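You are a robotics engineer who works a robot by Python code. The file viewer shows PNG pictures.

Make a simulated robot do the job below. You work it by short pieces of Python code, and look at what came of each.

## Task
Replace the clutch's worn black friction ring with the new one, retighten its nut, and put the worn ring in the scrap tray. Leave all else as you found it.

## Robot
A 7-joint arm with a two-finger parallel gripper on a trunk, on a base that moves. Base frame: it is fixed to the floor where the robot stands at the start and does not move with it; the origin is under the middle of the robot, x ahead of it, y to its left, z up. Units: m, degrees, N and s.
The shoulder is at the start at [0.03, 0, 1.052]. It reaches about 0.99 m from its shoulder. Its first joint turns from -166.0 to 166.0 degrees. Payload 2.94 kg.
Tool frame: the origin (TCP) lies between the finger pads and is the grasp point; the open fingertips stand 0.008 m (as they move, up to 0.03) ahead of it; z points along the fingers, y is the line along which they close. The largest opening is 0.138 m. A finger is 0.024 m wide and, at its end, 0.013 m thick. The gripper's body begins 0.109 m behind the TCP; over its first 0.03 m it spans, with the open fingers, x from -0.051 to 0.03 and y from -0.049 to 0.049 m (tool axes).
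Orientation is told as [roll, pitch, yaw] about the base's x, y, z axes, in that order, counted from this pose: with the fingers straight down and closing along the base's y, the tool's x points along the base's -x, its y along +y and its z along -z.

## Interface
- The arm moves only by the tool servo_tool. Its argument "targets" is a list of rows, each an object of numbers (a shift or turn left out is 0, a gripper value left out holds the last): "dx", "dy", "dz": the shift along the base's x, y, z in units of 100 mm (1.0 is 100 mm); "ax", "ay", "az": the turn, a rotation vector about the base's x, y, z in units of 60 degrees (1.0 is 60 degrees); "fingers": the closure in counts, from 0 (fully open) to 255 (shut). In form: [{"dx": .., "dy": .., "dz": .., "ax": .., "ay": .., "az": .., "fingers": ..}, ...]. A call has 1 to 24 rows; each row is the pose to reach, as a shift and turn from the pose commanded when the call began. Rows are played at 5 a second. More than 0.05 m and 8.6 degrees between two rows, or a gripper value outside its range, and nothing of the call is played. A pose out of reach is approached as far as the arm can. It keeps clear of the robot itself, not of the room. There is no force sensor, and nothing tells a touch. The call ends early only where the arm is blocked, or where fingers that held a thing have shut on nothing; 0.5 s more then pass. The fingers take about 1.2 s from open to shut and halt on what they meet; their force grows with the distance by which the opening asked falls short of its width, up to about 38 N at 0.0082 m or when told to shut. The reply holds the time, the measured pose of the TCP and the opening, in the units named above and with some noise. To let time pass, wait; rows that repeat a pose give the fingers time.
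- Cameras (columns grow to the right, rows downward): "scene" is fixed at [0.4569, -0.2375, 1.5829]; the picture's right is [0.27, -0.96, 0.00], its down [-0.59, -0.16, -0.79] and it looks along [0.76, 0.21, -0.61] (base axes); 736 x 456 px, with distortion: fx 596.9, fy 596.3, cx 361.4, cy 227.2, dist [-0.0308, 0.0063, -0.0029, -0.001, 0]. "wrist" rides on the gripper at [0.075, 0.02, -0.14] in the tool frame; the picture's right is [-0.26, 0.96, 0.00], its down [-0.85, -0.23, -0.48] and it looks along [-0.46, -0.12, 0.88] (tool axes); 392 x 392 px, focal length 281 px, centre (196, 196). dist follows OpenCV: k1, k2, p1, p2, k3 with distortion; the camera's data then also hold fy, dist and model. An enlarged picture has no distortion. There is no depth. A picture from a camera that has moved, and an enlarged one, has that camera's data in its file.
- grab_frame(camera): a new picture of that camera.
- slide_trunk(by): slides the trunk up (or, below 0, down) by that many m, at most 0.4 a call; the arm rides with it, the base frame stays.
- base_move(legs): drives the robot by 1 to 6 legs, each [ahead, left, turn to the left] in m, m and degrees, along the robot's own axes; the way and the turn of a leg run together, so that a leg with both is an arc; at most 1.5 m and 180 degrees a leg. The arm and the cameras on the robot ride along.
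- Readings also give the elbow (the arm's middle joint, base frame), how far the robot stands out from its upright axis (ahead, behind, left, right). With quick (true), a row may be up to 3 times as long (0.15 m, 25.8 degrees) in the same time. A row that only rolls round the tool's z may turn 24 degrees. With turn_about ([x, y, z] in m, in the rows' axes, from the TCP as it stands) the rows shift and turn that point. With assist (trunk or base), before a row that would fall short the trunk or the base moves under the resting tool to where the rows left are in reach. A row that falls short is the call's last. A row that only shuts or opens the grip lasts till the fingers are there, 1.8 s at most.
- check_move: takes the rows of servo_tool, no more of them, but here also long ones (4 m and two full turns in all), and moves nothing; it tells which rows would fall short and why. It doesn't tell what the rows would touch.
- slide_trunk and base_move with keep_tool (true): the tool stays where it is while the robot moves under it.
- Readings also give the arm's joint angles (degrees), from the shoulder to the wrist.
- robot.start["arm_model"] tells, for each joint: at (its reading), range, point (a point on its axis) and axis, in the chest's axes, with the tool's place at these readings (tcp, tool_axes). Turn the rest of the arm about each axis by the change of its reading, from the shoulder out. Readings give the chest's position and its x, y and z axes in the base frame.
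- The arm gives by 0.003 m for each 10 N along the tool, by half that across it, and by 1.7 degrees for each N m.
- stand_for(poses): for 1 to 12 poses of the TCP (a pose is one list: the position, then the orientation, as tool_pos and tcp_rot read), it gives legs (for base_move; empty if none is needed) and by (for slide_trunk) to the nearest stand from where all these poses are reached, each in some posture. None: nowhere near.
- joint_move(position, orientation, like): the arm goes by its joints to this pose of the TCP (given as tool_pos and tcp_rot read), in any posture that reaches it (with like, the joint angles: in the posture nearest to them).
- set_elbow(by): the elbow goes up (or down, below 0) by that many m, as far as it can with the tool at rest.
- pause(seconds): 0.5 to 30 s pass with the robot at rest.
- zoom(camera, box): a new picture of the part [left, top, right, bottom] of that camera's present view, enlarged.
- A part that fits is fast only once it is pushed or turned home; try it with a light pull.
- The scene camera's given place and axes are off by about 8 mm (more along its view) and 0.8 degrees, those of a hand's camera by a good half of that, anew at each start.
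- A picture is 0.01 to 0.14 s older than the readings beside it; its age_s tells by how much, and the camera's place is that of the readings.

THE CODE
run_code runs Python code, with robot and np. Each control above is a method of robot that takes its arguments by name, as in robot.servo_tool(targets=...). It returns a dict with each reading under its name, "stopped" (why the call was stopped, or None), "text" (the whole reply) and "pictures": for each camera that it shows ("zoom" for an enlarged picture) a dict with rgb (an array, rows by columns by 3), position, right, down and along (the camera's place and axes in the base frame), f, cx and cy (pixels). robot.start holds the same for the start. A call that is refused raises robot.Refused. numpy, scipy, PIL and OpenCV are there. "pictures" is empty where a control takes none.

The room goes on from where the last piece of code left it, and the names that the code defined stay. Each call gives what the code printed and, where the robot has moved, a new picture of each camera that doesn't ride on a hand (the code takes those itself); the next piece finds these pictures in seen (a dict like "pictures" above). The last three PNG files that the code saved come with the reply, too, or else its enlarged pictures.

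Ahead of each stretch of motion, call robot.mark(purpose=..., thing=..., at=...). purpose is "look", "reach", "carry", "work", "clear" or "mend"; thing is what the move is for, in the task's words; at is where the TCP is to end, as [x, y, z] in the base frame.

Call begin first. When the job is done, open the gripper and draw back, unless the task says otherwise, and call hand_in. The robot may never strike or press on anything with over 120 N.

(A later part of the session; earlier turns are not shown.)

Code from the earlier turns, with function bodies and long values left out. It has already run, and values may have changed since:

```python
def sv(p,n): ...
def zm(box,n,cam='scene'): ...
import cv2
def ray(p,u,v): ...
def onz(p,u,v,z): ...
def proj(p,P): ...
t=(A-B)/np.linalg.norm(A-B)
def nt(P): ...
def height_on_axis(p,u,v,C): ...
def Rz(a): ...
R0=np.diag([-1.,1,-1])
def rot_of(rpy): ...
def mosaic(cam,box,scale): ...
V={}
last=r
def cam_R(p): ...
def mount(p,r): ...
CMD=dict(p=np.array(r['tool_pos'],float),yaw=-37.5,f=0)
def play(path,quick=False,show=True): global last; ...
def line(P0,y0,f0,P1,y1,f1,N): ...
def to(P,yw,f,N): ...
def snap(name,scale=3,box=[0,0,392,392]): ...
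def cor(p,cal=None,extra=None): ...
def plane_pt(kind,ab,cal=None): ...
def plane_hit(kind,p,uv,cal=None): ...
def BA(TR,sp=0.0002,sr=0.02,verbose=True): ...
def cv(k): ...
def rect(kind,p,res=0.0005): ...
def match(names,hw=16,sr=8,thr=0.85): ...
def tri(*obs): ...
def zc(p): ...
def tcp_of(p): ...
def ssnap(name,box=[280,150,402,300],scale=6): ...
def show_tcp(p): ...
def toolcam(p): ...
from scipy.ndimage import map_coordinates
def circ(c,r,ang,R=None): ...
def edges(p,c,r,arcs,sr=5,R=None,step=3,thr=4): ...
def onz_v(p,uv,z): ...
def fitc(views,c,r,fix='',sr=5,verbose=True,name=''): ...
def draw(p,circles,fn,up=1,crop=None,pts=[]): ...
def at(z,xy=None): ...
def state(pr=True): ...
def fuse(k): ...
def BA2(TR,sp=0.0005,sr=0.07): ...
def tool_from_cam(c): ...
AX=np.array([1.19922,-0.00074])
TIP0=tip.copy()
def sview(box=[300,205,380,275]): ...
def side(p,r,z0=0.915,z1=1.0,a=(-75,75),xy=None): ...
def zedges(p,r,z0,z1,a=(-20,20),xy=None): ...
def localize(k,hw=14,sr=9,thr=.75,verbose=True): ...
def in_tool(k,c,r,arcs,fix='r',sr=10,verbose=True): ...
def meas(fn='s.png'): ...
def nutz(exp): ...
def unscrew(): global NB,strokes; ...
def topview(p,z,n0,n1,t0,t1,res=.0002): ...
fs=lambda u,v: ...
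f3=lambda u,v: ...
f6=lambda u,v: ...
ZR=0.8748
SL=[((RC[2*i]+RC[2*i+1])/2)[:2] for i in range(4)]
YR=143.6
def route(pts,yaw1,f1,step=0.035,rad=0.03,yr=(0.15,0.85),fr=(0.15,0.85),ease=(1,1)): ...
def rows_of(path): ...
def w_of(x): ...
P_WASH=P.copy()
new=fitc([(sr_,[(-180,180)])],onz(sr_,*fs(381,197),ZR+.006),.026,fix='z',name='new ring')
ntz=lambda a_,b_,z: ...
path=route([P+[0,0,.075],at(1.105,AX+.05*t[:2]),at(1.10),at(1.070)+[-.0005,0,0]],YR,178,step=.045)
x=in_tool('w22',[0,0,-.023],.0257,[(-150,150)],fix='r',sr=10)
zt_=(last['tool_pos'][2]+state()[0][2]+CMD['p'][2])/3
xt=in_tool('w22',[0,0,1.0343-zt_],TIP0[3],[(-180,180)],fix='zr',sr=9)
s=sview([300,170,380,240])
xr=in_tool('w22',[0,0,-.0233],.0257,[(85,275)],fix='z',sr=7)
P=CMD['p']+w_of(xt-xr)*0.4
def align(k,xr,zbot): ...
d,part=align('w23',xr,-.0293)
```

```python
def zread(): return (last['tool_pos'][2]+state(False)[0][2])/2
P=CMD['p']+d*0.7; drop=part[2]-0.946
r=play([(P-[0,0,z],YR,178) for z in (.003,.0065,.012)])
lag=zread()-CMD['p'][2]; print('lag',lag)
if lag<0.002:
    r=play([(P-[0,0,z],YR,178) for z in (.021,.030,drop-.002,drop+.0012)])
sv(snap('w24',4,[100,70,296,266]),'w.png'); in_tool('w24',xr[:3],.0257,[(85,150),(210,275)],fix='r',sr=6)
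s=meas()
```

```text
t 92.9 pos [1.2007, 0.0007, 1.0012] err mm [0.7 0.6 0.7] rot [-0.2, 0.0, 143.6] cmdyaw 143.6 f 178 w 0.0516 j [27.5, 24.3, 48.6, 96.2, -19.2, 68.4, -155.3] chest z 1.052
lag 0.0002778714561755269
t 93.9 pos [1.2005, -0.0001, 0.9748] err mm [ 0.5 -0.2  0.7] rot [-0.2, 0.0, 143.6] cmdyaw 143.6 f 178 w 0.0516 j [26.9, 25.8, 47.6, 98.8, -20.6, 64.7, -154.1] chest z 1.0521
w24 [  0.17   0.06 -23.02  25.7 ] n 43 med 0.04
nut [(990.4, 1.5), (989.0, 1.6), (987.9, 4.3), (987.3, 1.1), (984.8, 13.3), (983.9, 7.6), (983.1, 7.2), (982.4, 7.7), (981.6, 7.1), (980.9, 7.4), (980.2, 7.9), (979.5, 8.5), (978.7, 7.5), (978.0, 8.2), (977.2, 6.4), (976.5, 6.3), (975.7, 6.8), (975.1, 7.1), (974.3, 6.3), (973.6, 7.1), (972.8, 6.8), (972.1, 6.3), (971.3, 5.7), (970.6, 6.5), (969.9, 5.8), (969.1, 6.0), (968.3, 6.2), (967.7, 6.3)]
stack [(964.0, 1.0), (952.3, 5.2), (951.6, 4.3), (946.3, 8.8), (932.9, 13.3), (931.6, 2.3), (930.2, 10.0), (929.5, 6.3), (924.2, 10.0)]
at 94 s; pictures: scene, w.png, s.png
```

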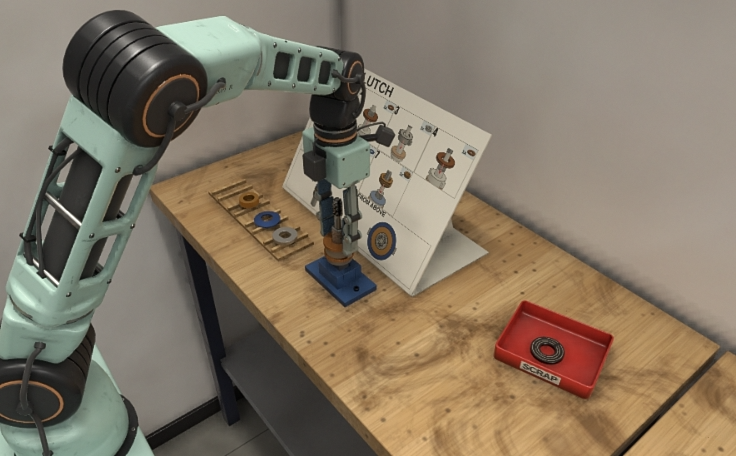

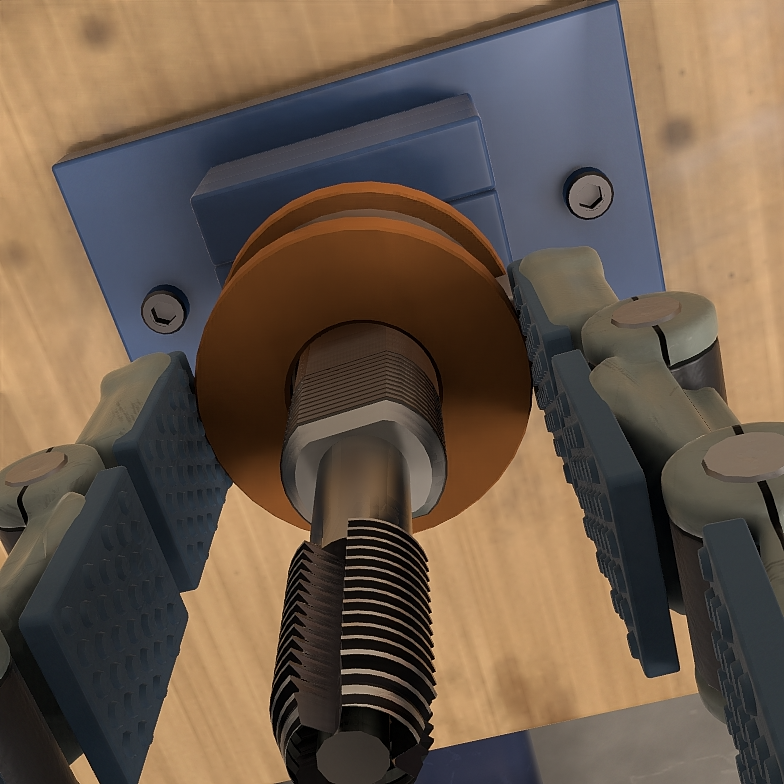

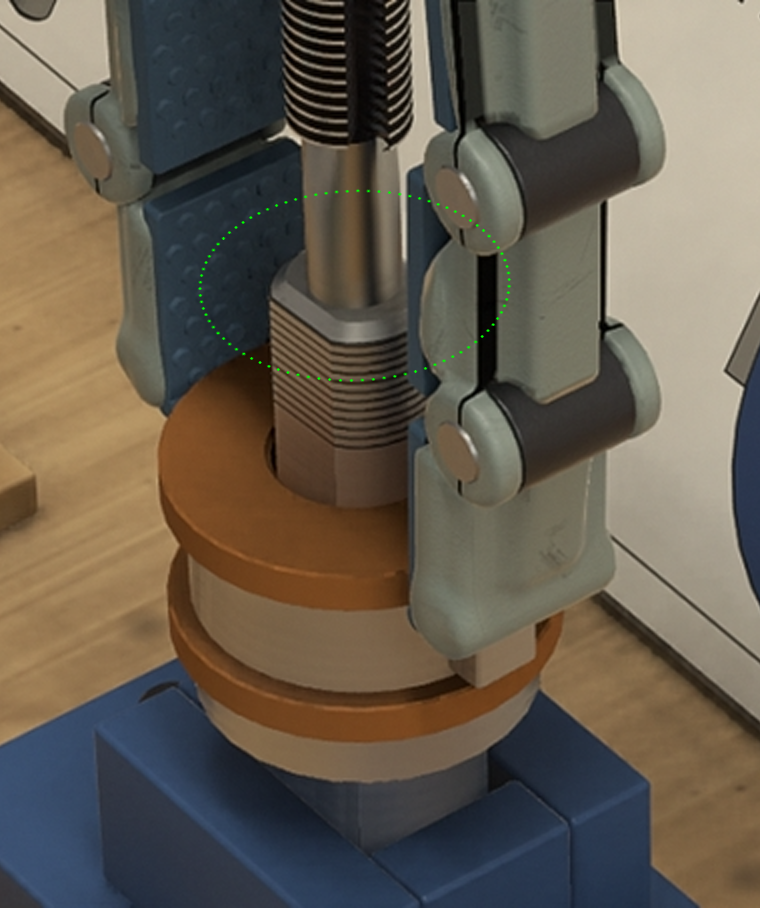

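```python
s=sview([245,200,325,270])
wa=fitc([(s,[(-180,180)])],[*SL[0],ZR+.007],.0227,fix='z',sr=9,name='washer'); sp=fitc([(s,[(70,290)])],[*SL[1],ZR+.0023],.0259,fix='zr',sr=9,name='spring'); draw(s,[wa,sp],'s0.png',2)
print('gap',np.linalg.norm(wa[:2]-sp[:2]),P_WASH)
P=CMD['p'].copy()
robot.mark(purpose='clear',thing="new friction ring",at=[1.199,-0.001,0.975])
r=play([(P,YR,143)])
robot.mark(purpose='reach',thing="clutch's steel washer",at=[*wa[:2].round(3),0.905])
up=P.copy(); up[2]=1.105
path=route([up,at(1.035,wa[:2]),at(0.9045,wa[:2])],YR,155,step=.045,fr=(.2,.5)); print(len(path))
r=play(path)
sv(snap('w25',6,[130,100,260,230]),'w.png')
x=in_tool('w25',[0,0,-.0235],.0227,[(85,275)],fix='r',sr=16)
```

```text
washer [1269.29  128.78  881.8    23.4 ] n 121 med 0.094
spring [1311.99  182.99  877.1    25.9 ] n 72 med 0.074
gap 0.06900824399959744 [1.26944525 0.12820459 0.904     ]
t 94.4 pos [1.2003, -0.0002, 0.974] err mm [ 0.3 -0.3 -0.1] rot [-0.3, 0.0, 143.5] cmdyaw 143.6 f 143 w 0.0609 j [26.9, 25.8, 47.7, 98.9, -20.6, 64.6, -154.2] chest z 1.052
13
t 97.4 pos [1.2719, 0.13, 0.9052] err mm [2.1 0.6 0.2] rot [0.1, 0.1, 143.7] cmdyaw 143.6 f 155.0 w 0.0547 j [5.6, 35.2, 44.7, 98.0, -28.4, 58.8, -132.0] chest z 1.052
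w25 [  1.17   1.83 -19.61  22.7 ] n 58 med 0.043
at 97 s; pictures: scene, s0.png, w.png
```

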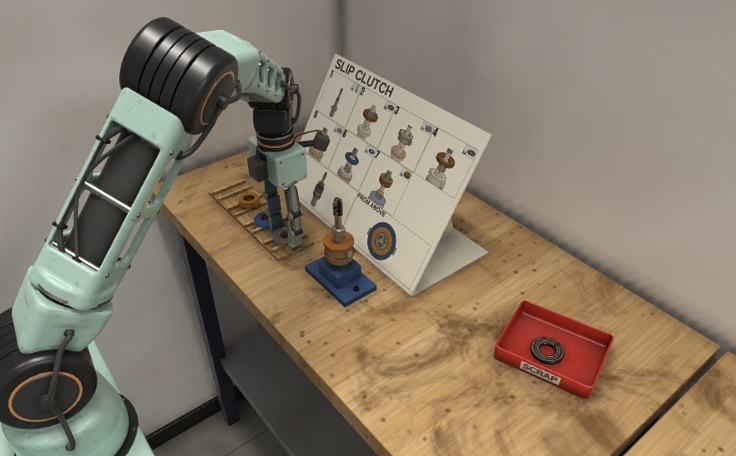

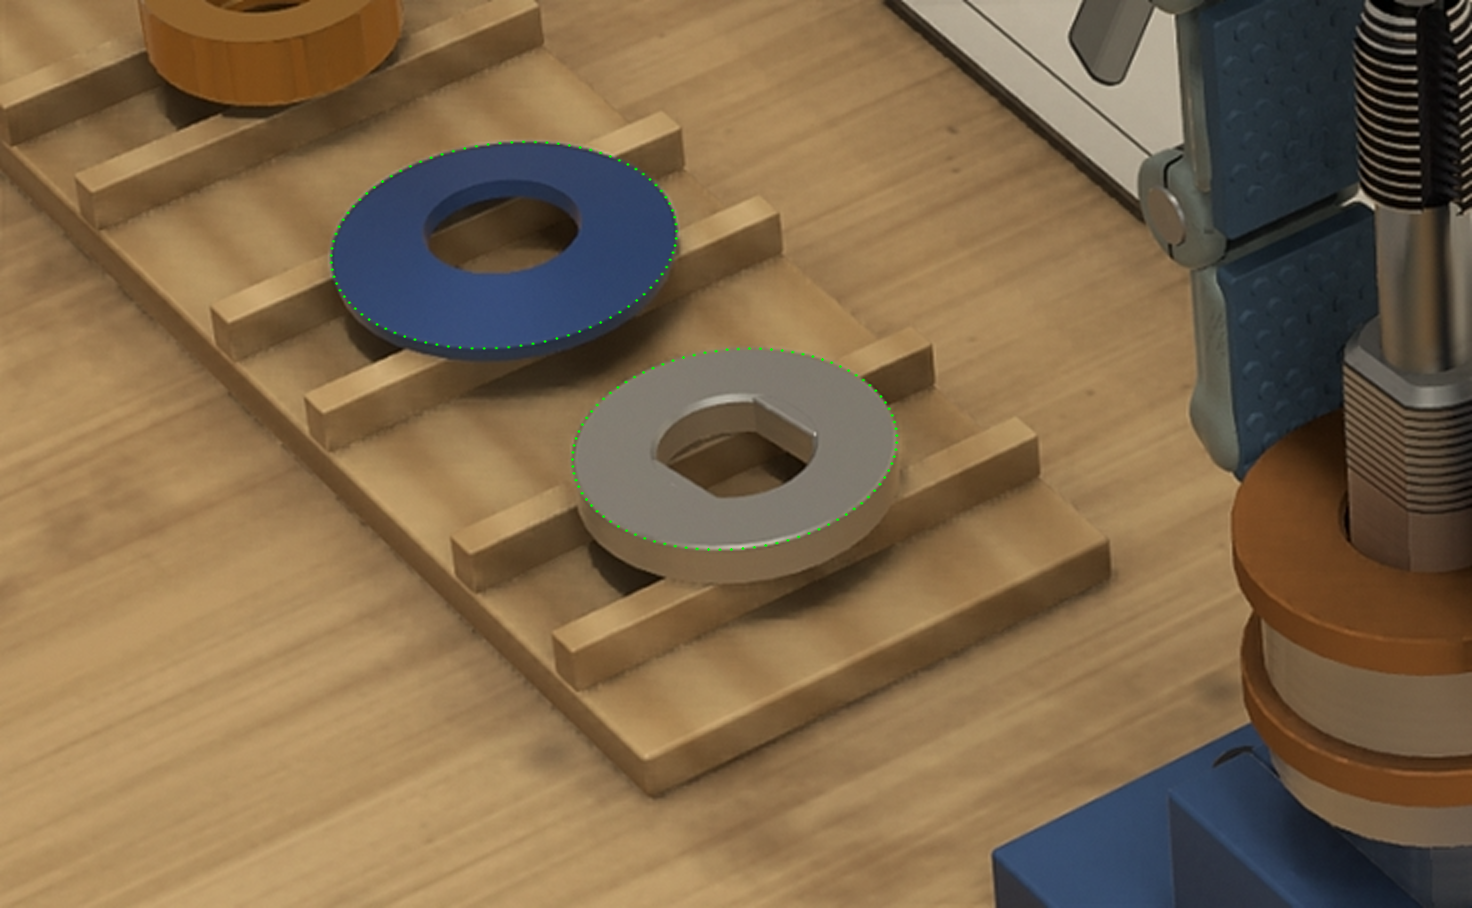

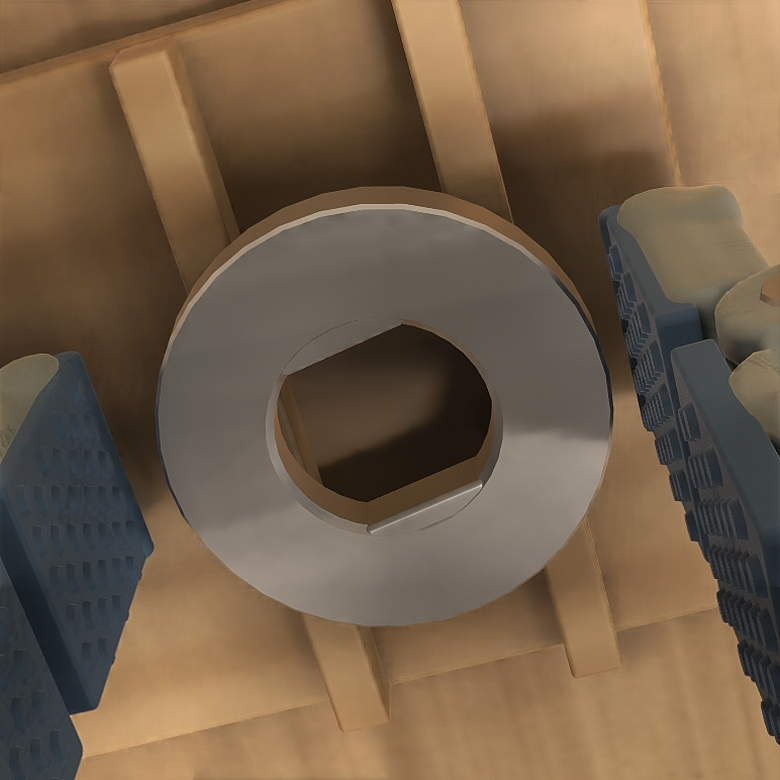

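```python
xs={}
for k,c0 in (('w17',[0,0,-.0235]),('w25',[.003,.0013,-.0225])):
    xs[k]=in_tool(k,c0,.0232,[(75,285)],fix='r',sr=7); q=in_tool(k,None,0,0); draw(q,[xs[k]],k+'.png',1)
q=in_tool('w25',None,0,0)
# rails: outer top edges 34 mm apart
for z in (-.028,-.030,-.032): print(z,[(onz(q,*uv,z)*1000).round(1)[:2] for uv in [(110,66),(162,50),(345,731),(388,722),(577,677),(620,666),(457,0)]])
def flat(q,a_,b_,z,sr=4):
    a_=np.array(a_,float);b_=np.array(b_,float); im=cv2.GaussianBlur(q['rgb'].astype(np.float32).mean(2),(0,0),.8); nm=(b_-a_)[::-1]*[1,-1]; nm/=np.linalg.norm(nm); ss=np.arange(-sr,sr,.1); pts=[]
    for u in np.linspace(.12,.88,30):
        X=a_+(b_-a_)*u+ss[:,None]*nm; g=np.abs(np.gradient(map_coordinates(im,[X[:,1],X[:,0]],order=3,prefilter=False))); pts.append(X[g.argmax()])
    W_=onz_v(q,np.array(pts),z); m=W_.mean(0); dd=np.linalg.svd(W_-m)[2][0]; return (np.degrees(np.arctan2(dd[1],dd[0]))%180-90).round(2),(m*1000).round(2)
print('washer flat in hand before',flat(in_tool('w17',None,0,0),(210,294),(325,242),-.024))
print('washer flat now',flat(q,(287,376),(404,323),-.023))
print('shaft flat',flat(in_tool('w24',None,0,0),(302,424),(384,400),.0025),flat(in_tool('w15',None,0,0),(300,403),(379,378),-.005))
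```

```text
w17 [  1.37  -0.25 -26.58  23.2 ] n 66 med 0.027
w25 [  3.17   1.13 -24.15  23.2 ] n 69 med 0.027
-0.028 [array([-38.3, -14.2]), array([-38.4,  -9. ]), array([ 40. , -13.9]), array([40.2, -8.8]), array([40.1, 13.6]), array([39.9, 18.7]), array([-35.4,  19. ])]
-0.03 [array([-38. , -14.6]), array([-38.1,  -9.3]), array([ 41.3, -14.3]), array([41.4, -9.1]), array([41.3, 13.6]), array([41.2, 18.7]), array([-35.,  19.])]
-0.032 [array([-37.7, -15.1]), array([-37.8,  -9.7]), array([ 42.6, -14.8]), array([42.7, -9.5]), array([42.6, 13.5]), array([42.5, 18.6]), array([-34.7,  19. ])]
washer flat in hand before (np.float64(9.46), array([ -9.11,  -1.28, -24.  ]))
washer flat now (np.float64(9.77), array([ -6.84,  -0.06, -23.  ]))
shaft flat (np.float64(2.7), array([-8.31,  0.09,  2.5 ])) (np.float64(3.23), array([-8.44, -0.62, -5.  ]))
at 97 s; pictures: w17.png, w25.png
```

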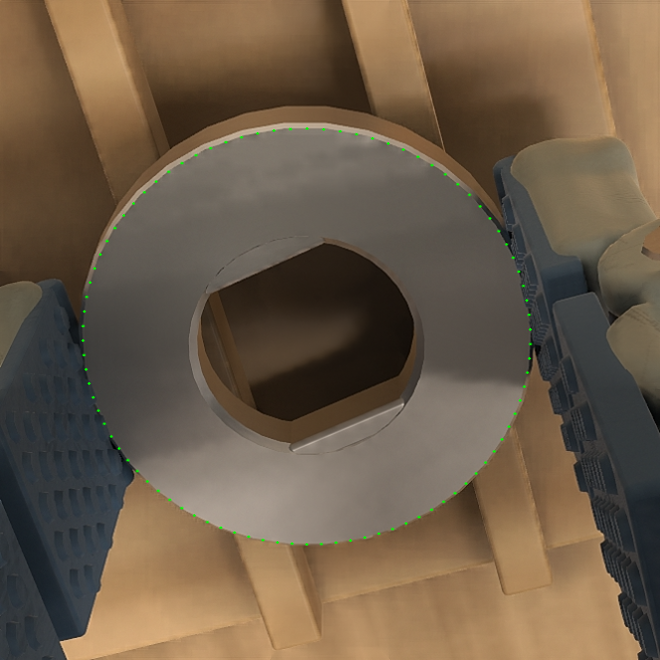

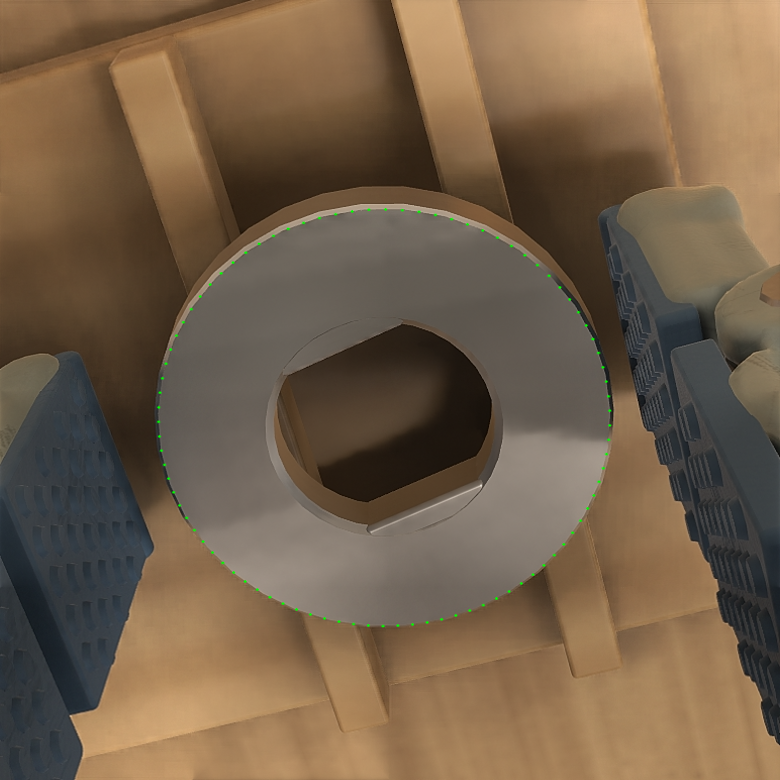

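```python
P=CMD['p']+w_of([.0025,.0012])+[0,0,.0003]
r=play([(P,YR,161),(P,YR,189)])
robot.mark(purpose='carry',thing="clutch's steel washer",at=[1.199,-0.001,0.982])
YW=136.7
path=route([P+[0,0,.13],at(1.103,AX+.04*t[:2]),at(1.10),at(1.070)+[0,0,0]],YW,189,step=.045,yr=(.25,.75)); print(len(path))
r=play(path)
sv(snap('w26',6,[130,100,260,230]),'w.png')
xw=in_tool('w26',[0,0,-.0235],.02305,[(75,285)],fix='r',sr=9)
zt_=(last['tool_pos'][2]+state()[0][2]+CMD['p'][2])/3
xt=in_tool('w26',[0,0,1.0343-zt_],TIP0[3],[(-180,180)],fix='zr',sr=12)
draw(in_tool('w26',None,0,0),[xw,xt],'w.png')
```

```text
t 98.0 pos [1.2678, 0.1293, 0.9053] err mm [ 0.7 -0.6  0. ] rot [0.1, 0.1, 143.7] cmdyaw 143.6 f 189 w 0.046 j [5.9, 34.7, 44.9, 98.9, -28.3, 58.4, -131.9] chest z 1.052
11
t 100.6 pos [1.2006, 0.0002, 1.0693] err mm [ 0.9  0.3 -1.2] rot [0.2, 0.1, 136.7] cmdyaw 136.7 f 189.0 w 0.046 j [27.6, 20.6, 49.1, 88.5, -15.8, 78.1, -151.2] chest z 1.0515
w26 [  0.24  -0.1  -22.8   23.05] n 65 med 0.03
true tcp [1198.52   -2.48 1069.  ] -cmd [-1.2  -2.34 -1.5 ] tip-axis [-0.68 -1.81] rpy [  0.07   0.13 136.73]
w26 [ -0.37   0.57 -35.3    3.27] n 121 med 0.028
at 101 s; pictures: scene, w.png
```

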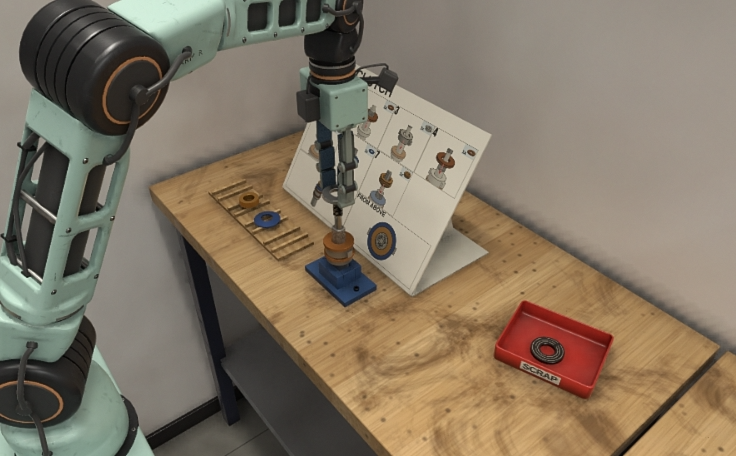

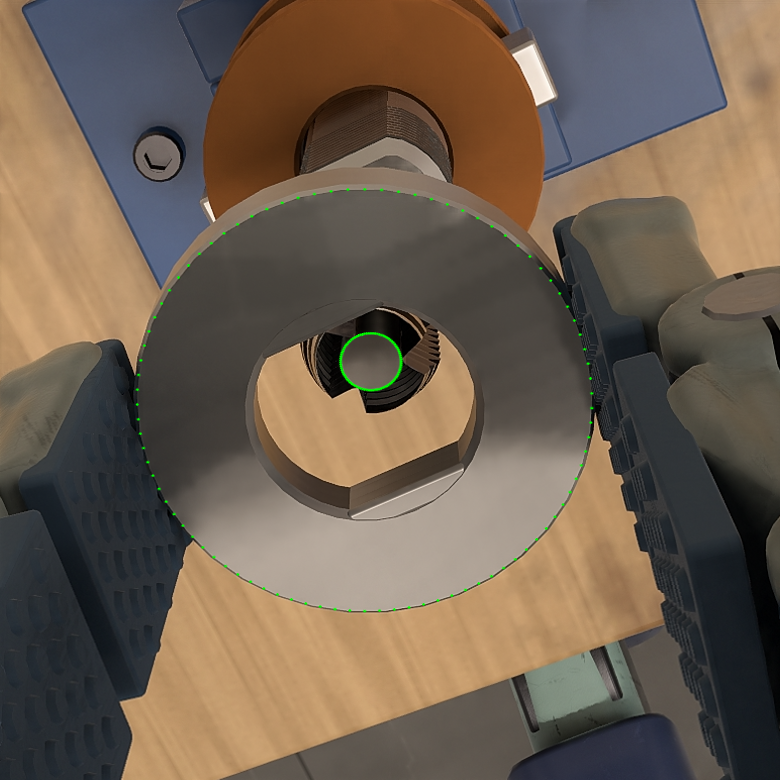

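```python
q=in_tool('w26',None,0,0); print('washer',flat(q,(352,487),(458,441),-.0298),'shaft',flat(q,(320,167),(387,137),-.093))
P=CMD['p']+w_of(xt-xw)*0.4; P[2]=1.013
r=play(route([P],YW,189,step=.02))
d,part=align('w27',xw,-.0298)
```

```text
washer (np.float64(9.72), array([  9.76,   1.56, -29.8 ])) shaft (np.float64(9.7), array([ -8.79,  -0.09, -93.  ]))
t 102.0 pos [1.1997, -0.0007, 1.0104] err mm [-0.  -0.2 -2.6] rot [0.1, 0.1, 136.7] cmdyaw 136.7 f 189.0 w 0.046 j [27.0, 22.9, 47.8, 95.3, -18.0, 69.6, -149.3] chest z 1.0515
w27f n 707 med px 0.61 tcp [1199.84   -0.66 1012.11] -cmd [ 0.12 -0.15 -0.89] tips-axis [0.62 0.01] [  0.11   0.11 136.7 ]
tip (wrist) [1199.53   -1.   1034.3     3.27] n 117 med 0.037
tip (scene) [1199.12   -0.76 1034.3     3.27] n 101 med 0.102
part bottom [1199.73   -0.5   982.31] move by [-0.31 -0.41]
at 102 s; pictures: scene, w.png, s.png
```

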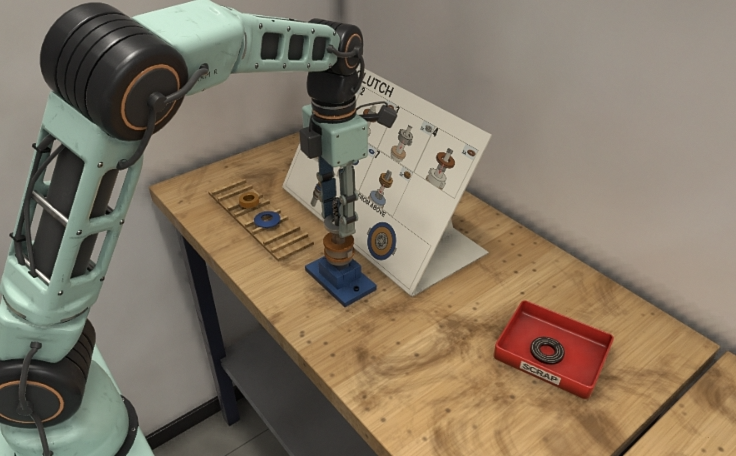

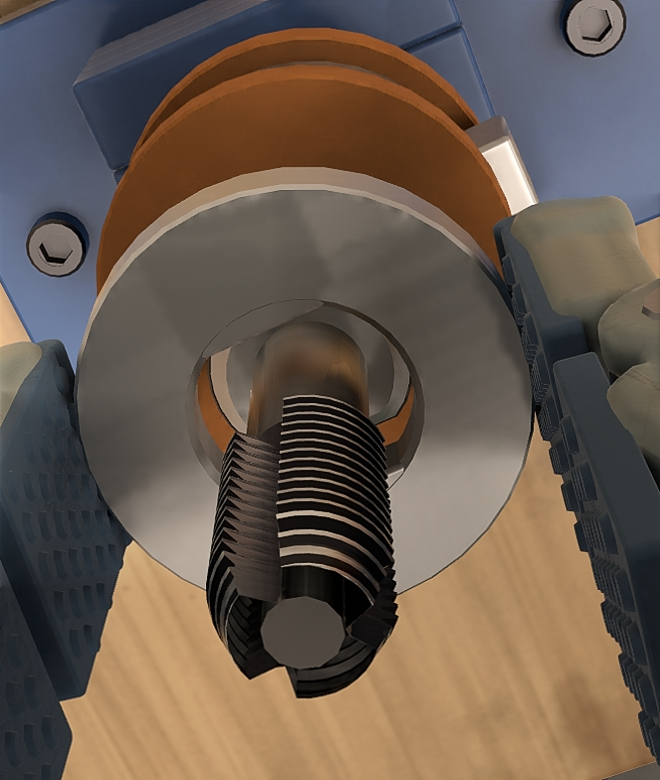

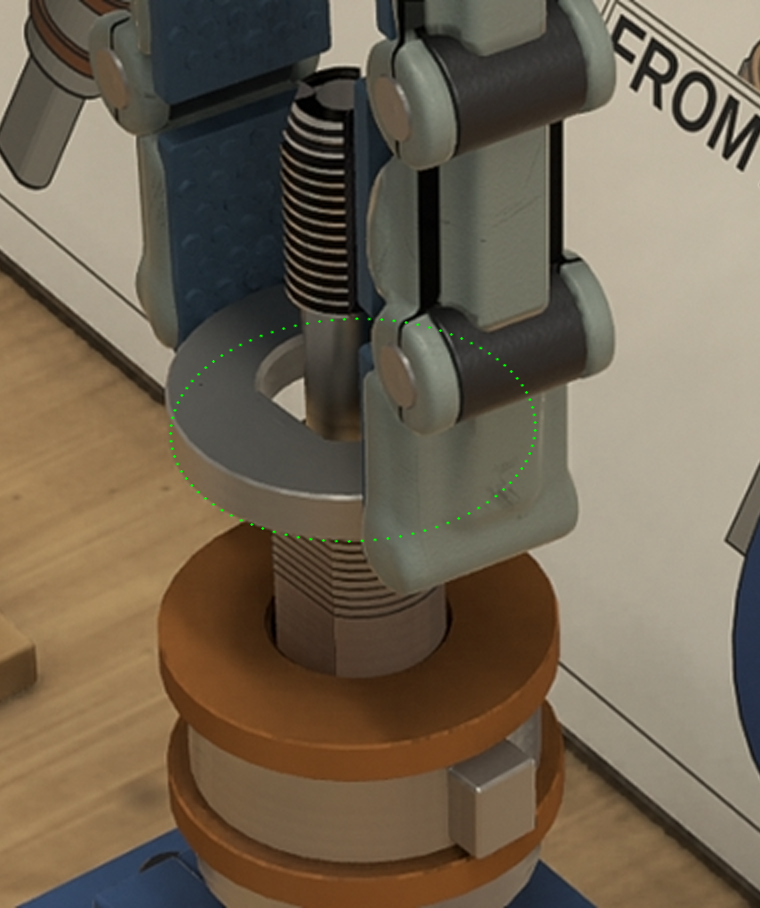

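```python
P=CMD['p']+d*0.7; drop=part[2]-0.952
r=play([(P-[0,0,z],YW,189) for z in (.003,.006,.0105)])
lag=zread()-CMD['p'][2]; print('lag',lag)
if lag<0.0012:
    r=play([(P-[0,0,z],YW,189) for z in (.018,.025,drop-.0015,drop+.001)])
sv(snap('w28',4,[100,70,296,266]),'w.png'); in_tool('w28',xw[:3],xw[3],[(85,150),(210,275)],fix='r',sr=6)
s=meas()
```

```text
t 102.9 pos [1.2003, -0.001, 1.0027] err mm [ 0.8 -0.2  0.2] rot [0.1, 0.0, 136.7] cmdyaw 136.7 f 189 w 0.046 j [26.8, 23.6, 47.4, 96.2, -18.5, 68.4, -149.0] chest z 1.0515
lag -2.565490278261251e-05
t 104.0 pos [1.2008, -0.0009, 0.9826] err mm [ 1.3 -0.1  0.9] rot [0.1, 0.0, 136.7] cmdyaw 136.7 f 189 w 0.046 j [26.3, 24.9, 46.7, 98.0, -19.7, 65.8, -148.2] chest z 1.0515
w28 [  0.29  -0.13 -22.89  23.05] n 42 med 0.042
nut [(985.5, 2.1), (984.8, 8.6), (984.0, 7.0), (983.1, 6.9), (982.5, 7.3), (981.6, 7.2), (981.0, 7.2), (980.1, 6.6), (979.5, 6.6), (978.7, 6.2), (978.0, 5.5), (977.2, 6.0), (976.5, 6.0), (975.7, 6.2), (975.1, 6.7), (974.3, 5.5), (973.6, 6.1), (972.8, 5.9), (972.1, 5.1), (971.3, 5.5), (970.7, 5.8), (969.8, 5.1), (969.2, 5.0), (968.3, 4.5), (967.7, 4.3)]
stack [(963.0, 11.6), (962.2, 10.6), (956.0, 15.6), (954.6, 3.4), (952.3, 7.8), (951.6, 2.6), (946.3, 8.7), (932.9, 11.4), (931.5, 2.2), (930.3, 8.9), (929.5, 6.0), (924.3, 9.4)]
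at 104 s; pictures: scene, w.png, s.png
```

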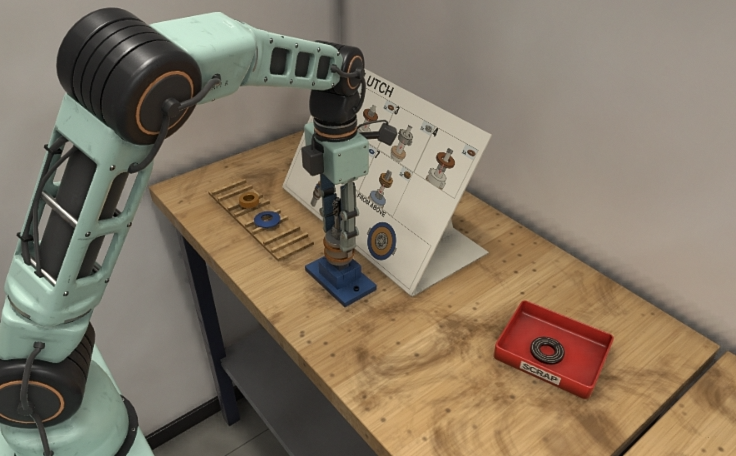

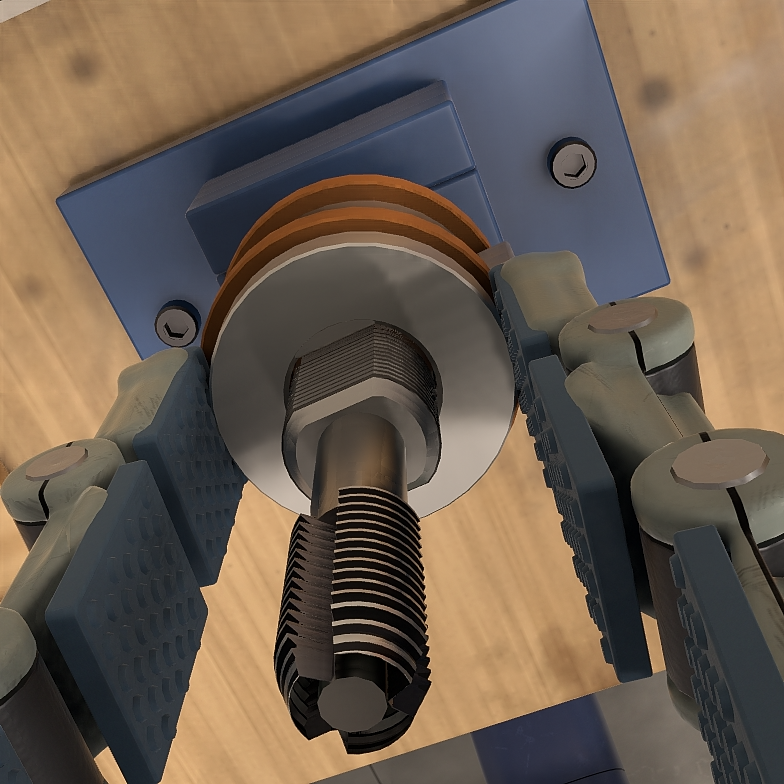

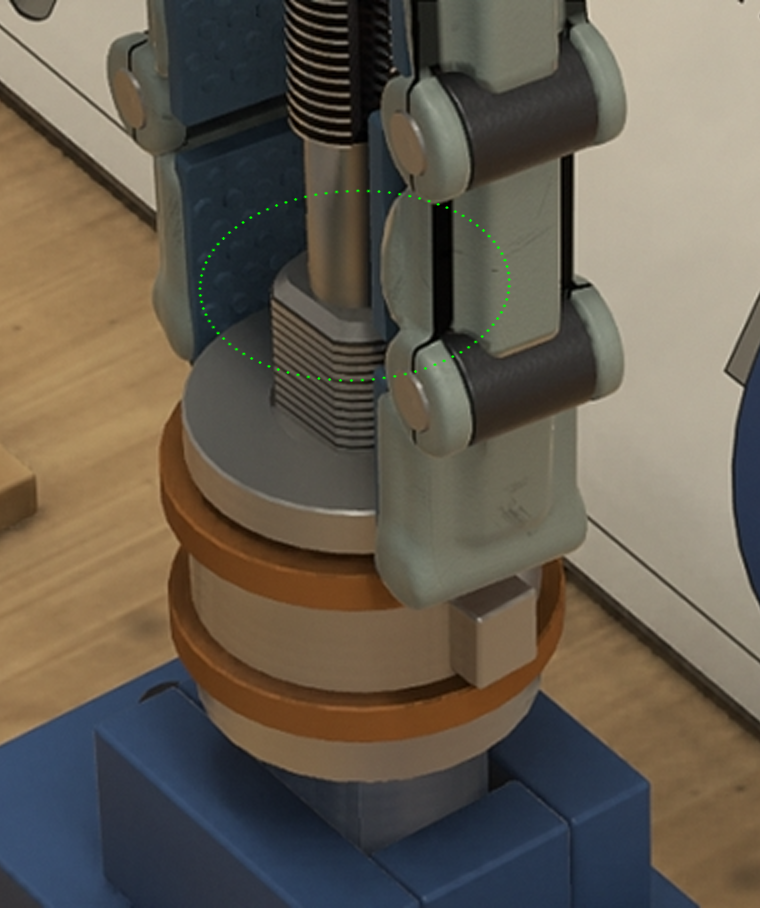

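```python
P=CMD['p'].copy()
robot.mark(purpose='clear',thing="clutch's steel washer",at=[1.199,-0.001,0.982])
r=play([(P,YW,145)])
s=meas('s0.png')
e=max(zedges(s,.0259,.9525,.958,(-30,0)),key=lambda e:e[1])[0]
if e<954.8:
    robot.mark(purpose='reach',thing="clutch's blue spring",at=[*sp[:2].round(3),0.901])
    up=P.copy(); up[2]=1.105; sh=np.array([-.0012,0,0])
    path=route([up,at(0.99,sp[:2])+sh,at(0.901,sp[:2])+sh],YR,145,step=.045,yr=(.3,.7)); print(len(path))
    r=play(path)
    sv(snap('w29',6,[130,100,260,230]),'w.png')
    x=in_tool('w29',[0,0,-.024],.0259,[(70,290)],fix='r',sr=16); draw(in_tool('w29',None,0,0),[x],'w.png')
    s=meas()
```

```text
t 105.0 pos [1.2008, -0.0019, 0.9825] err mm [ 1.3 -1.1  0.8] rot [0.1, 0.0, 136.7] cmdyaw 136.7 f 145 w 0.0593 j [26.3, 25.0, 46.7, 97.8, -19.7, 65.8, -148.3] chest z 1.0515
nut [(990.2, 2.0), (987.9, 3.5), (984.7, 11.7), (983.9, 7.7), (983.1, 7.8), (982.4, 8.7), (981.6, 6.5), (980.9, 7.2), (980.1, 8.3), (979.4, 8.4), (978.6, 7.7), (978.0, 8.6), (977.2, 6.9), (976.5, 7.3), (975.7, 7.5), (975.0, 7.8), (974.2, 7.8), (973.5, 7.9), (972.7, 8.3), (972.0, 7.8), (971.2, 7.1), (970.6, 7.3), (969.8, 6.0), (969.1, 7.1), (968.3, 7.9), (967.6, 7.3), (965.9, 1.0), (964.6, 2.9)]
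stack [(961.0, 14.0), (960.2, 13.3), (954.1, 12.3), (953.3, 1.8), (952.2, 8.5), (951.4, 3.2), (946.1, 9.5), (932.8, 13.0), (931.5, 2.0), (930.1, 9.9), (929.4, 6.5), (924.1, 9.9)]
14
t 108.1 pos [1.3114, 0.1841, 0.8998] err mm [ 0.1  0.5 -1.7] rot [-0.1, 0.1, 143.4] cmdyaw 143.6 f 145.0 w 0.0593 j [-3.5, 39.9, 43.9, 91.1, -30.4, 61.4, -125.3] chest z 1.0515
w29 [ -0.12   0.1  -22.05  25.9 ] n 74 med 0.03
nut [(998.6, 1.3), (990.2, 4.2), (987.9, 8.8), (987.2, 1.6), (984.7, 20.4), (983.9, 8.8), (983.1, 7.9), (982.4, 9.4), (981.6, 7.0), (980.9, 8.4), (980.1, 7.9), (979.4, 9.9), (978.6, 8.5), (978.0, 9.7), (977.2, 8.0), (976.5, 9.0), (975.7, 8.3), (975.0, 9.5), (974.2, 8.0), (973.5, 9.0), (972.8, 7.5), (972.0, 8.0), (971.2, 8.0), (970.6, 8.8), (969.8, 6.9), (969.1, 8.7), (968.3, 8.5), (967.6, 8.9), (965.8, 1.1), (964.7, 6.3)]
stack [(961.0, 12.2), (960.2, 19.0), (954.1, 8.1), (953.4, 4.0), (952.1, 7.8), (951.4, 11.1), (946.1, 8.1), (932.8, 12.0), (931.5, 3.6), (930.1, 10.6), (929.4, 10.7), (924.1, 8.9)]
at 108 s; pictures: scene, s0.png, w.png, s.png
```

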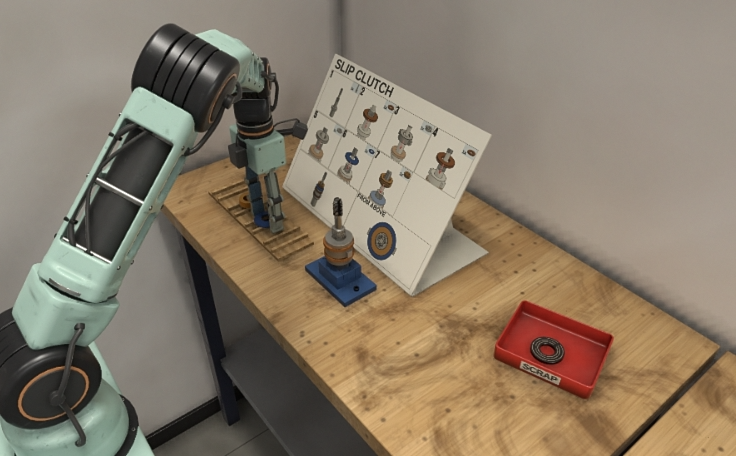

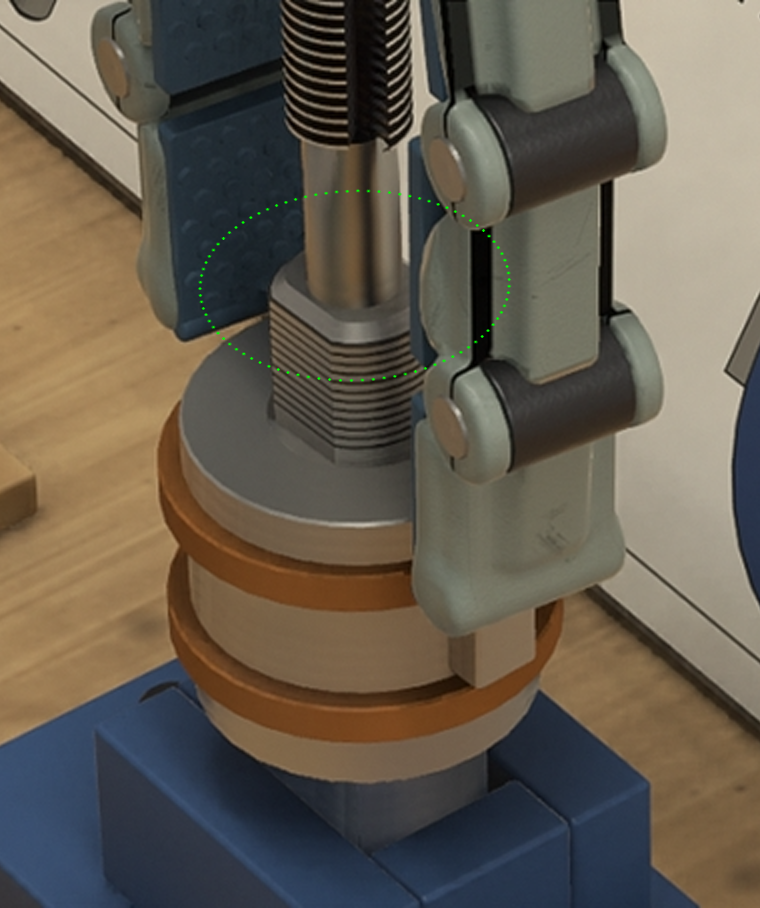

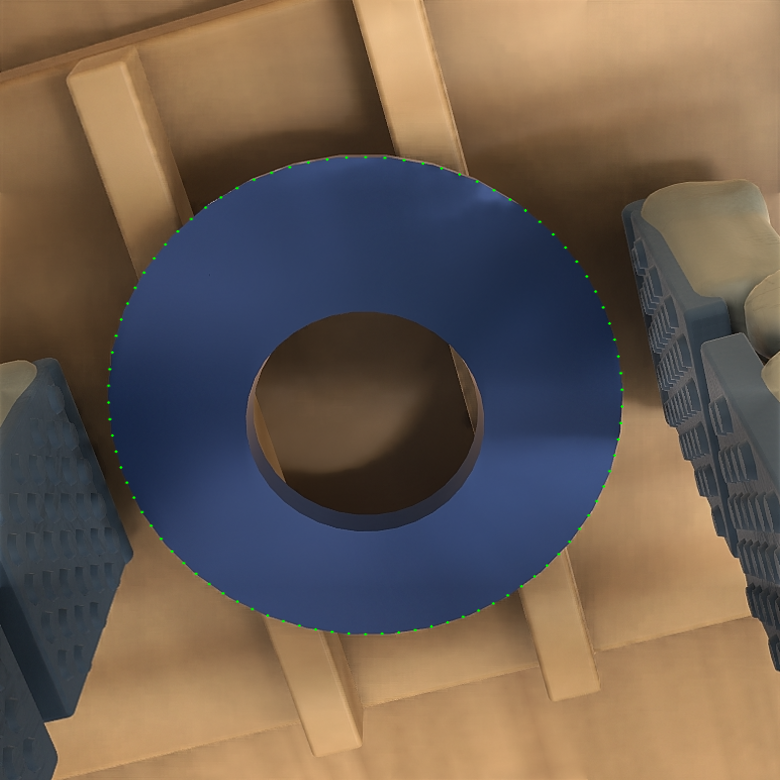

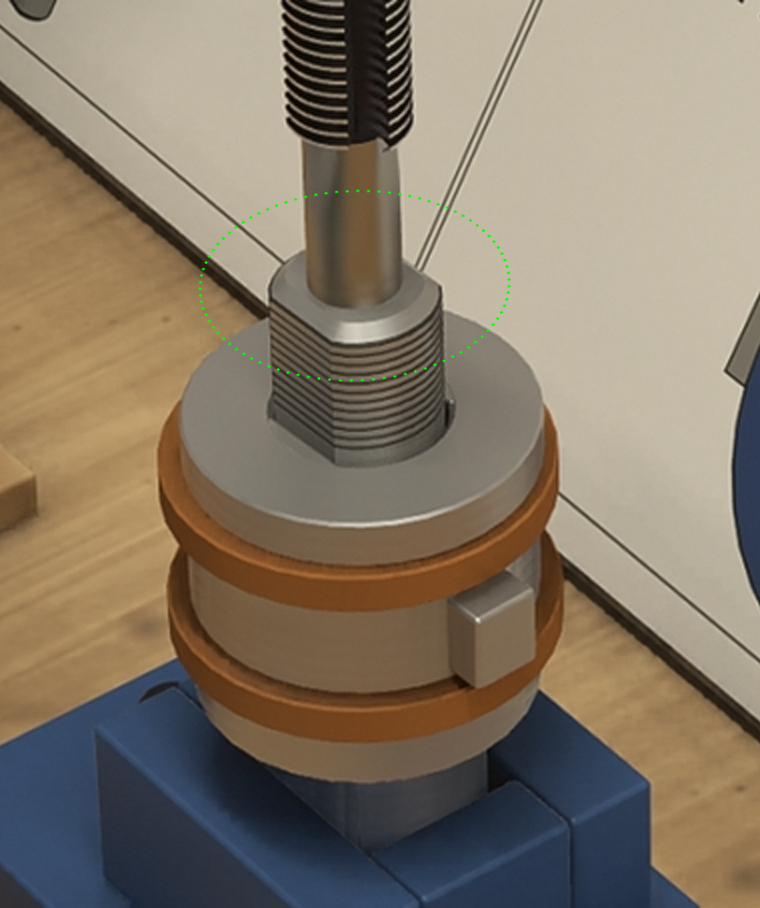

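```python
P=CMD['p']+[0,0,.0015]
r=play([(P,YR,150),(P,YR,178)])
robot.mark(purpose='carry',thing="clutch's blue spring",at=[1.199,-0.001,0.984])
path=route([P+[0,0,.09],at(1.10,AX+.045*t[:2]),at(1.098),at(1.068)+[0,-.0003,0]],YR,178,step=.045); print(len(path))
r=play(path)
snap('w30',6,[130,100,260,230])
xb=in_tool('w30',[0,0,-.0235],.0259,[(70,290)],fix='r',sr=9)
zt_=(last['tool_pos'][2]+state()[0][2]+CMD['p'][2])/3
xt=in_tool('w30',[0,0,1.0343-zt_],TIP0[3],[(-180,180)],fix='zr',sr=12)
draw(in_tool('w30',None,0,0),[xb,xt],'w0.png')
if np.linalg.norm((xt-xb)[:2])<.002 and abs(last['grip_width']-.052)<.002:
    P=CMD['p']+w_of(xt-xb)*0.4; P[2]=1.0075
    r=play(route([P],YR,178,step=.025))
    d,part=align('w31',xb,xb[2]-.0023)
```

```text
t 108.8 pos [1.3117, 0.1836, 0.9027] err mm [ 0.4  0.  -0.3] rot [-0.1, 0.2, 143.4] cmdyaw 143.6 f 178 w 0.0516 j [-3.5, 39.9, 44.0, 90.7, -30.4, 61.7, -125.5] chest z 1.0515
12
t 111.6 pos [1.2009, -0.0002, 1.0676] err mm [ 1.2  0.2 -0.9] rot [-0.1, 0.0, 143.4] cmdyaw 143.6 f 178.0 w 0.0516 j [29.0, 21.3, 51.1, 88.6, -16.8, 78.1, -157.3] chest z 1.0515
w30 [  0.89  -0.06 -23.7   25.9 ] n 67 med 0.028
true tcp [1198.13   -3.04 1066.61] -cmd [-1.59 -2.6  -1.89] tip-axis [-1.06 -2.27] rpy [ -0.09   0.02 143.46]
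w30 [  0.41  -0.22 -33.27   3.27] n 118 med 0.028
t 113.0 pos [1.1994, -0.0005, 1.0077] err mm [-0.5  0.   0.2] rot [-0.1, 0.1, 143.4] cmdyaw 143.6 f 178.0 w 0.0516 j [28.4, 23.8, 49.6, 95.9, -19.1, 69.1, -155.3] chest z 1.0515
w31f n 772 med px 0.68 tcp [1199.19   -1.43 1006.73] -cmd [-0.72 -0.92 -0.77] tips-axis [-0.04 -0.66] [ -0.03  -0.04 143.44]
tip (wrist) [1199.74   -1.33 1034.3     3.27] n 117 med 0.038
tip (scene) [1199.09   -0.81 1034.3     3.27] n 114 med 0.068
part bottom [1198.5    -0.83  980.73] move by [ 1.06 -0.29]
at 113 s; pictures: scene, w0.png, w.png, s.png
```

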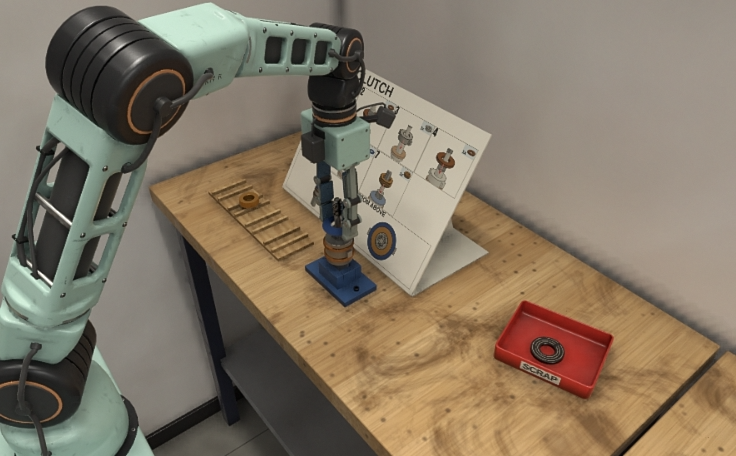

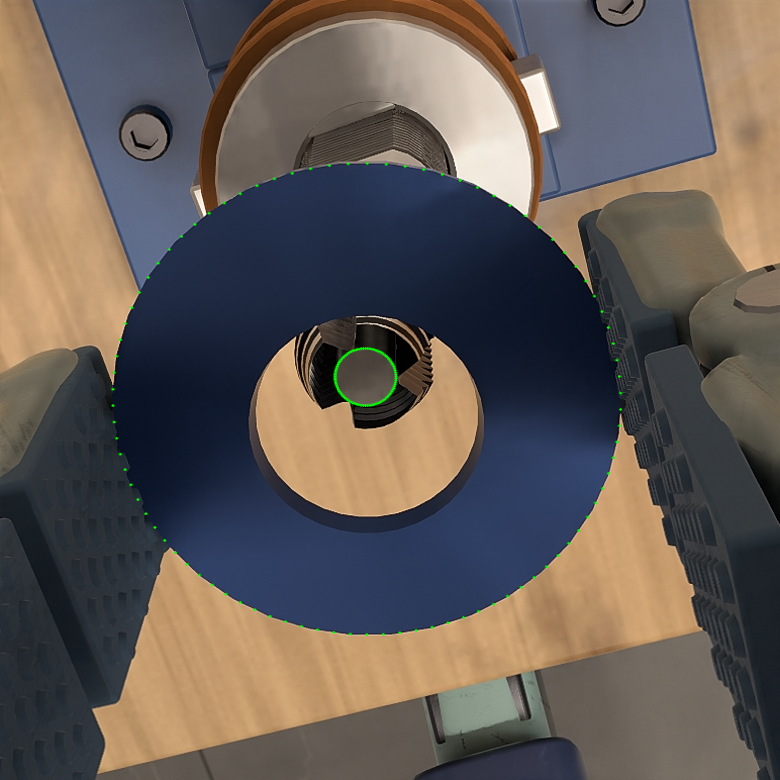

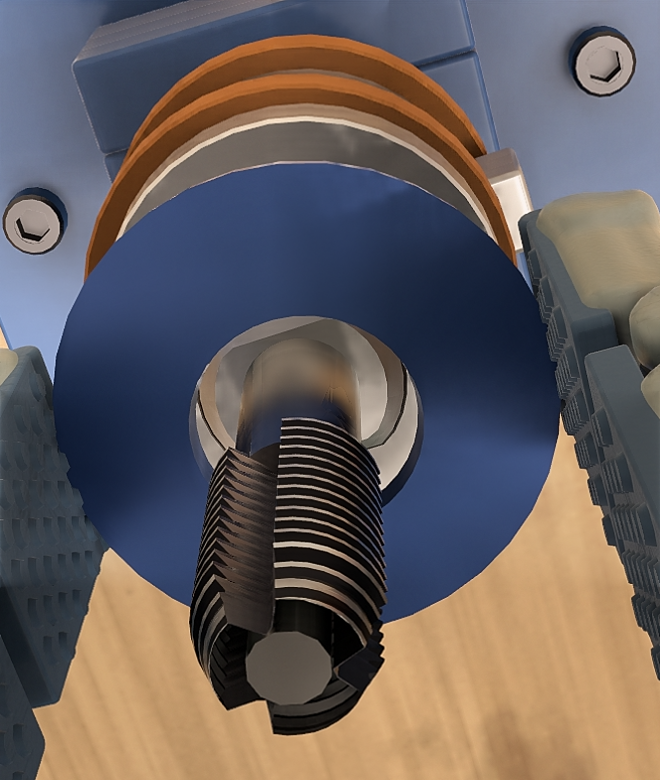

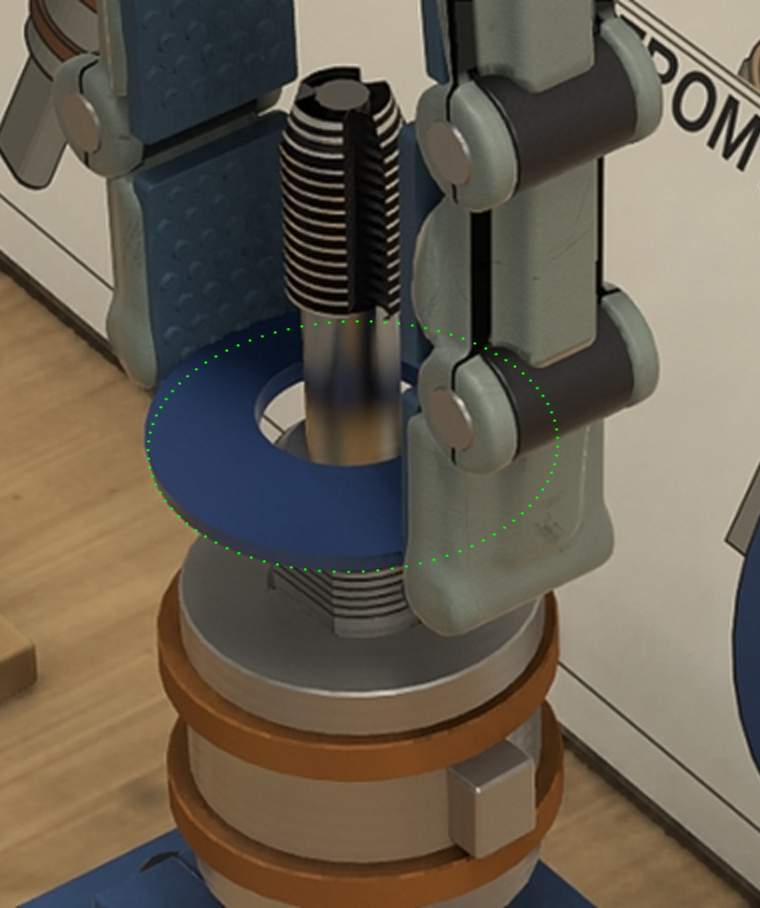

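```python
P=CMD['p']+np.array([.0006,-.0003,0]); drop=part[2]-0.9583
r=play([(P-[0,0,z],YR,178) for z in (.003,.007,.012)])
lag=zread()-CMD['p'][2]; print('lag',lag)
if lag<0.0012:
    r=play([(P-[0,0,z],YR,178) for z in (.018,drop-.001,drop+.001)])
sv(snap('w32',4,[100,70,296,266]),'w.png'); in_tool('w32',xb[:3],xb[3],[(85,150),(210,275)],fix='r',sr=6)
s=meas()
s=sview([215,170,295,240]); nu=fitc([(s,[(-180,180)])],[*SL[2],ZR+.012],.0196,fix='zr',sr=9,name='nut'); draw(s,[nu],'s0.png')
```

```text
t 113.8 pos [1.2018, -0.0008, 0.9946] err mm [ 1.3  0.  -0.9] rot [-0.1, 0.0, 143.4] cmdyaw 143.6 f 178 w 0.0516 j [27.9, 24.8, 49.1, 96.7, -19.9, 67.7, -154.7] chest z 1.0515
lag -0.0006374234834387593
t 114.7 pos [1.2017, -0.0004, 0.9851] err mm [1.2 0.4 1. ] rot [-0.1, 0.0, 143.5] cmdyaw 143.6 f 178 w 0.0516 j [27.6, 25.5, 48.7, 97.6, -20.5, 66.4, -154.3] chest z 1.0515
w32 [  0.79  -0.05 -23.54  25.9 ] n 40 med 0.035
nut [(990.4, 2.2), (988.0, 4.3), (984.8, 15.8), (984.0, 6.2), (983.1, 5.6), (982.5, 6.6), (981.7, 6.1), (981.0, 5.9), (980.2, 5.5), (979.5, 5.9), (978.7, 5.4), (978.0, 5.7), (977.2, 4.3), (976.5, 4.7), (975.7, 5.1), (975.1, 6.0), (974.4, 4.8), (973.6, 4.9), (972.8, 4.7), (972.1, 5.2)]
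stack [(962.0, 2.3), (959.6, 11.5), (954.2, 11.7), (952.3, 9.3), (951.7, 2.6), (946.3, 8.8), (932.9, 11.9), (931.6, 2.3), (930.3, 9.7), (929.5, 6.7), (924.3, 9.7)]
nut [1356.93  240.67  886.8    19.6 ] n 114 med 0.117
at 115 s; pictures: scene, w.png, s.png, s0.png
```

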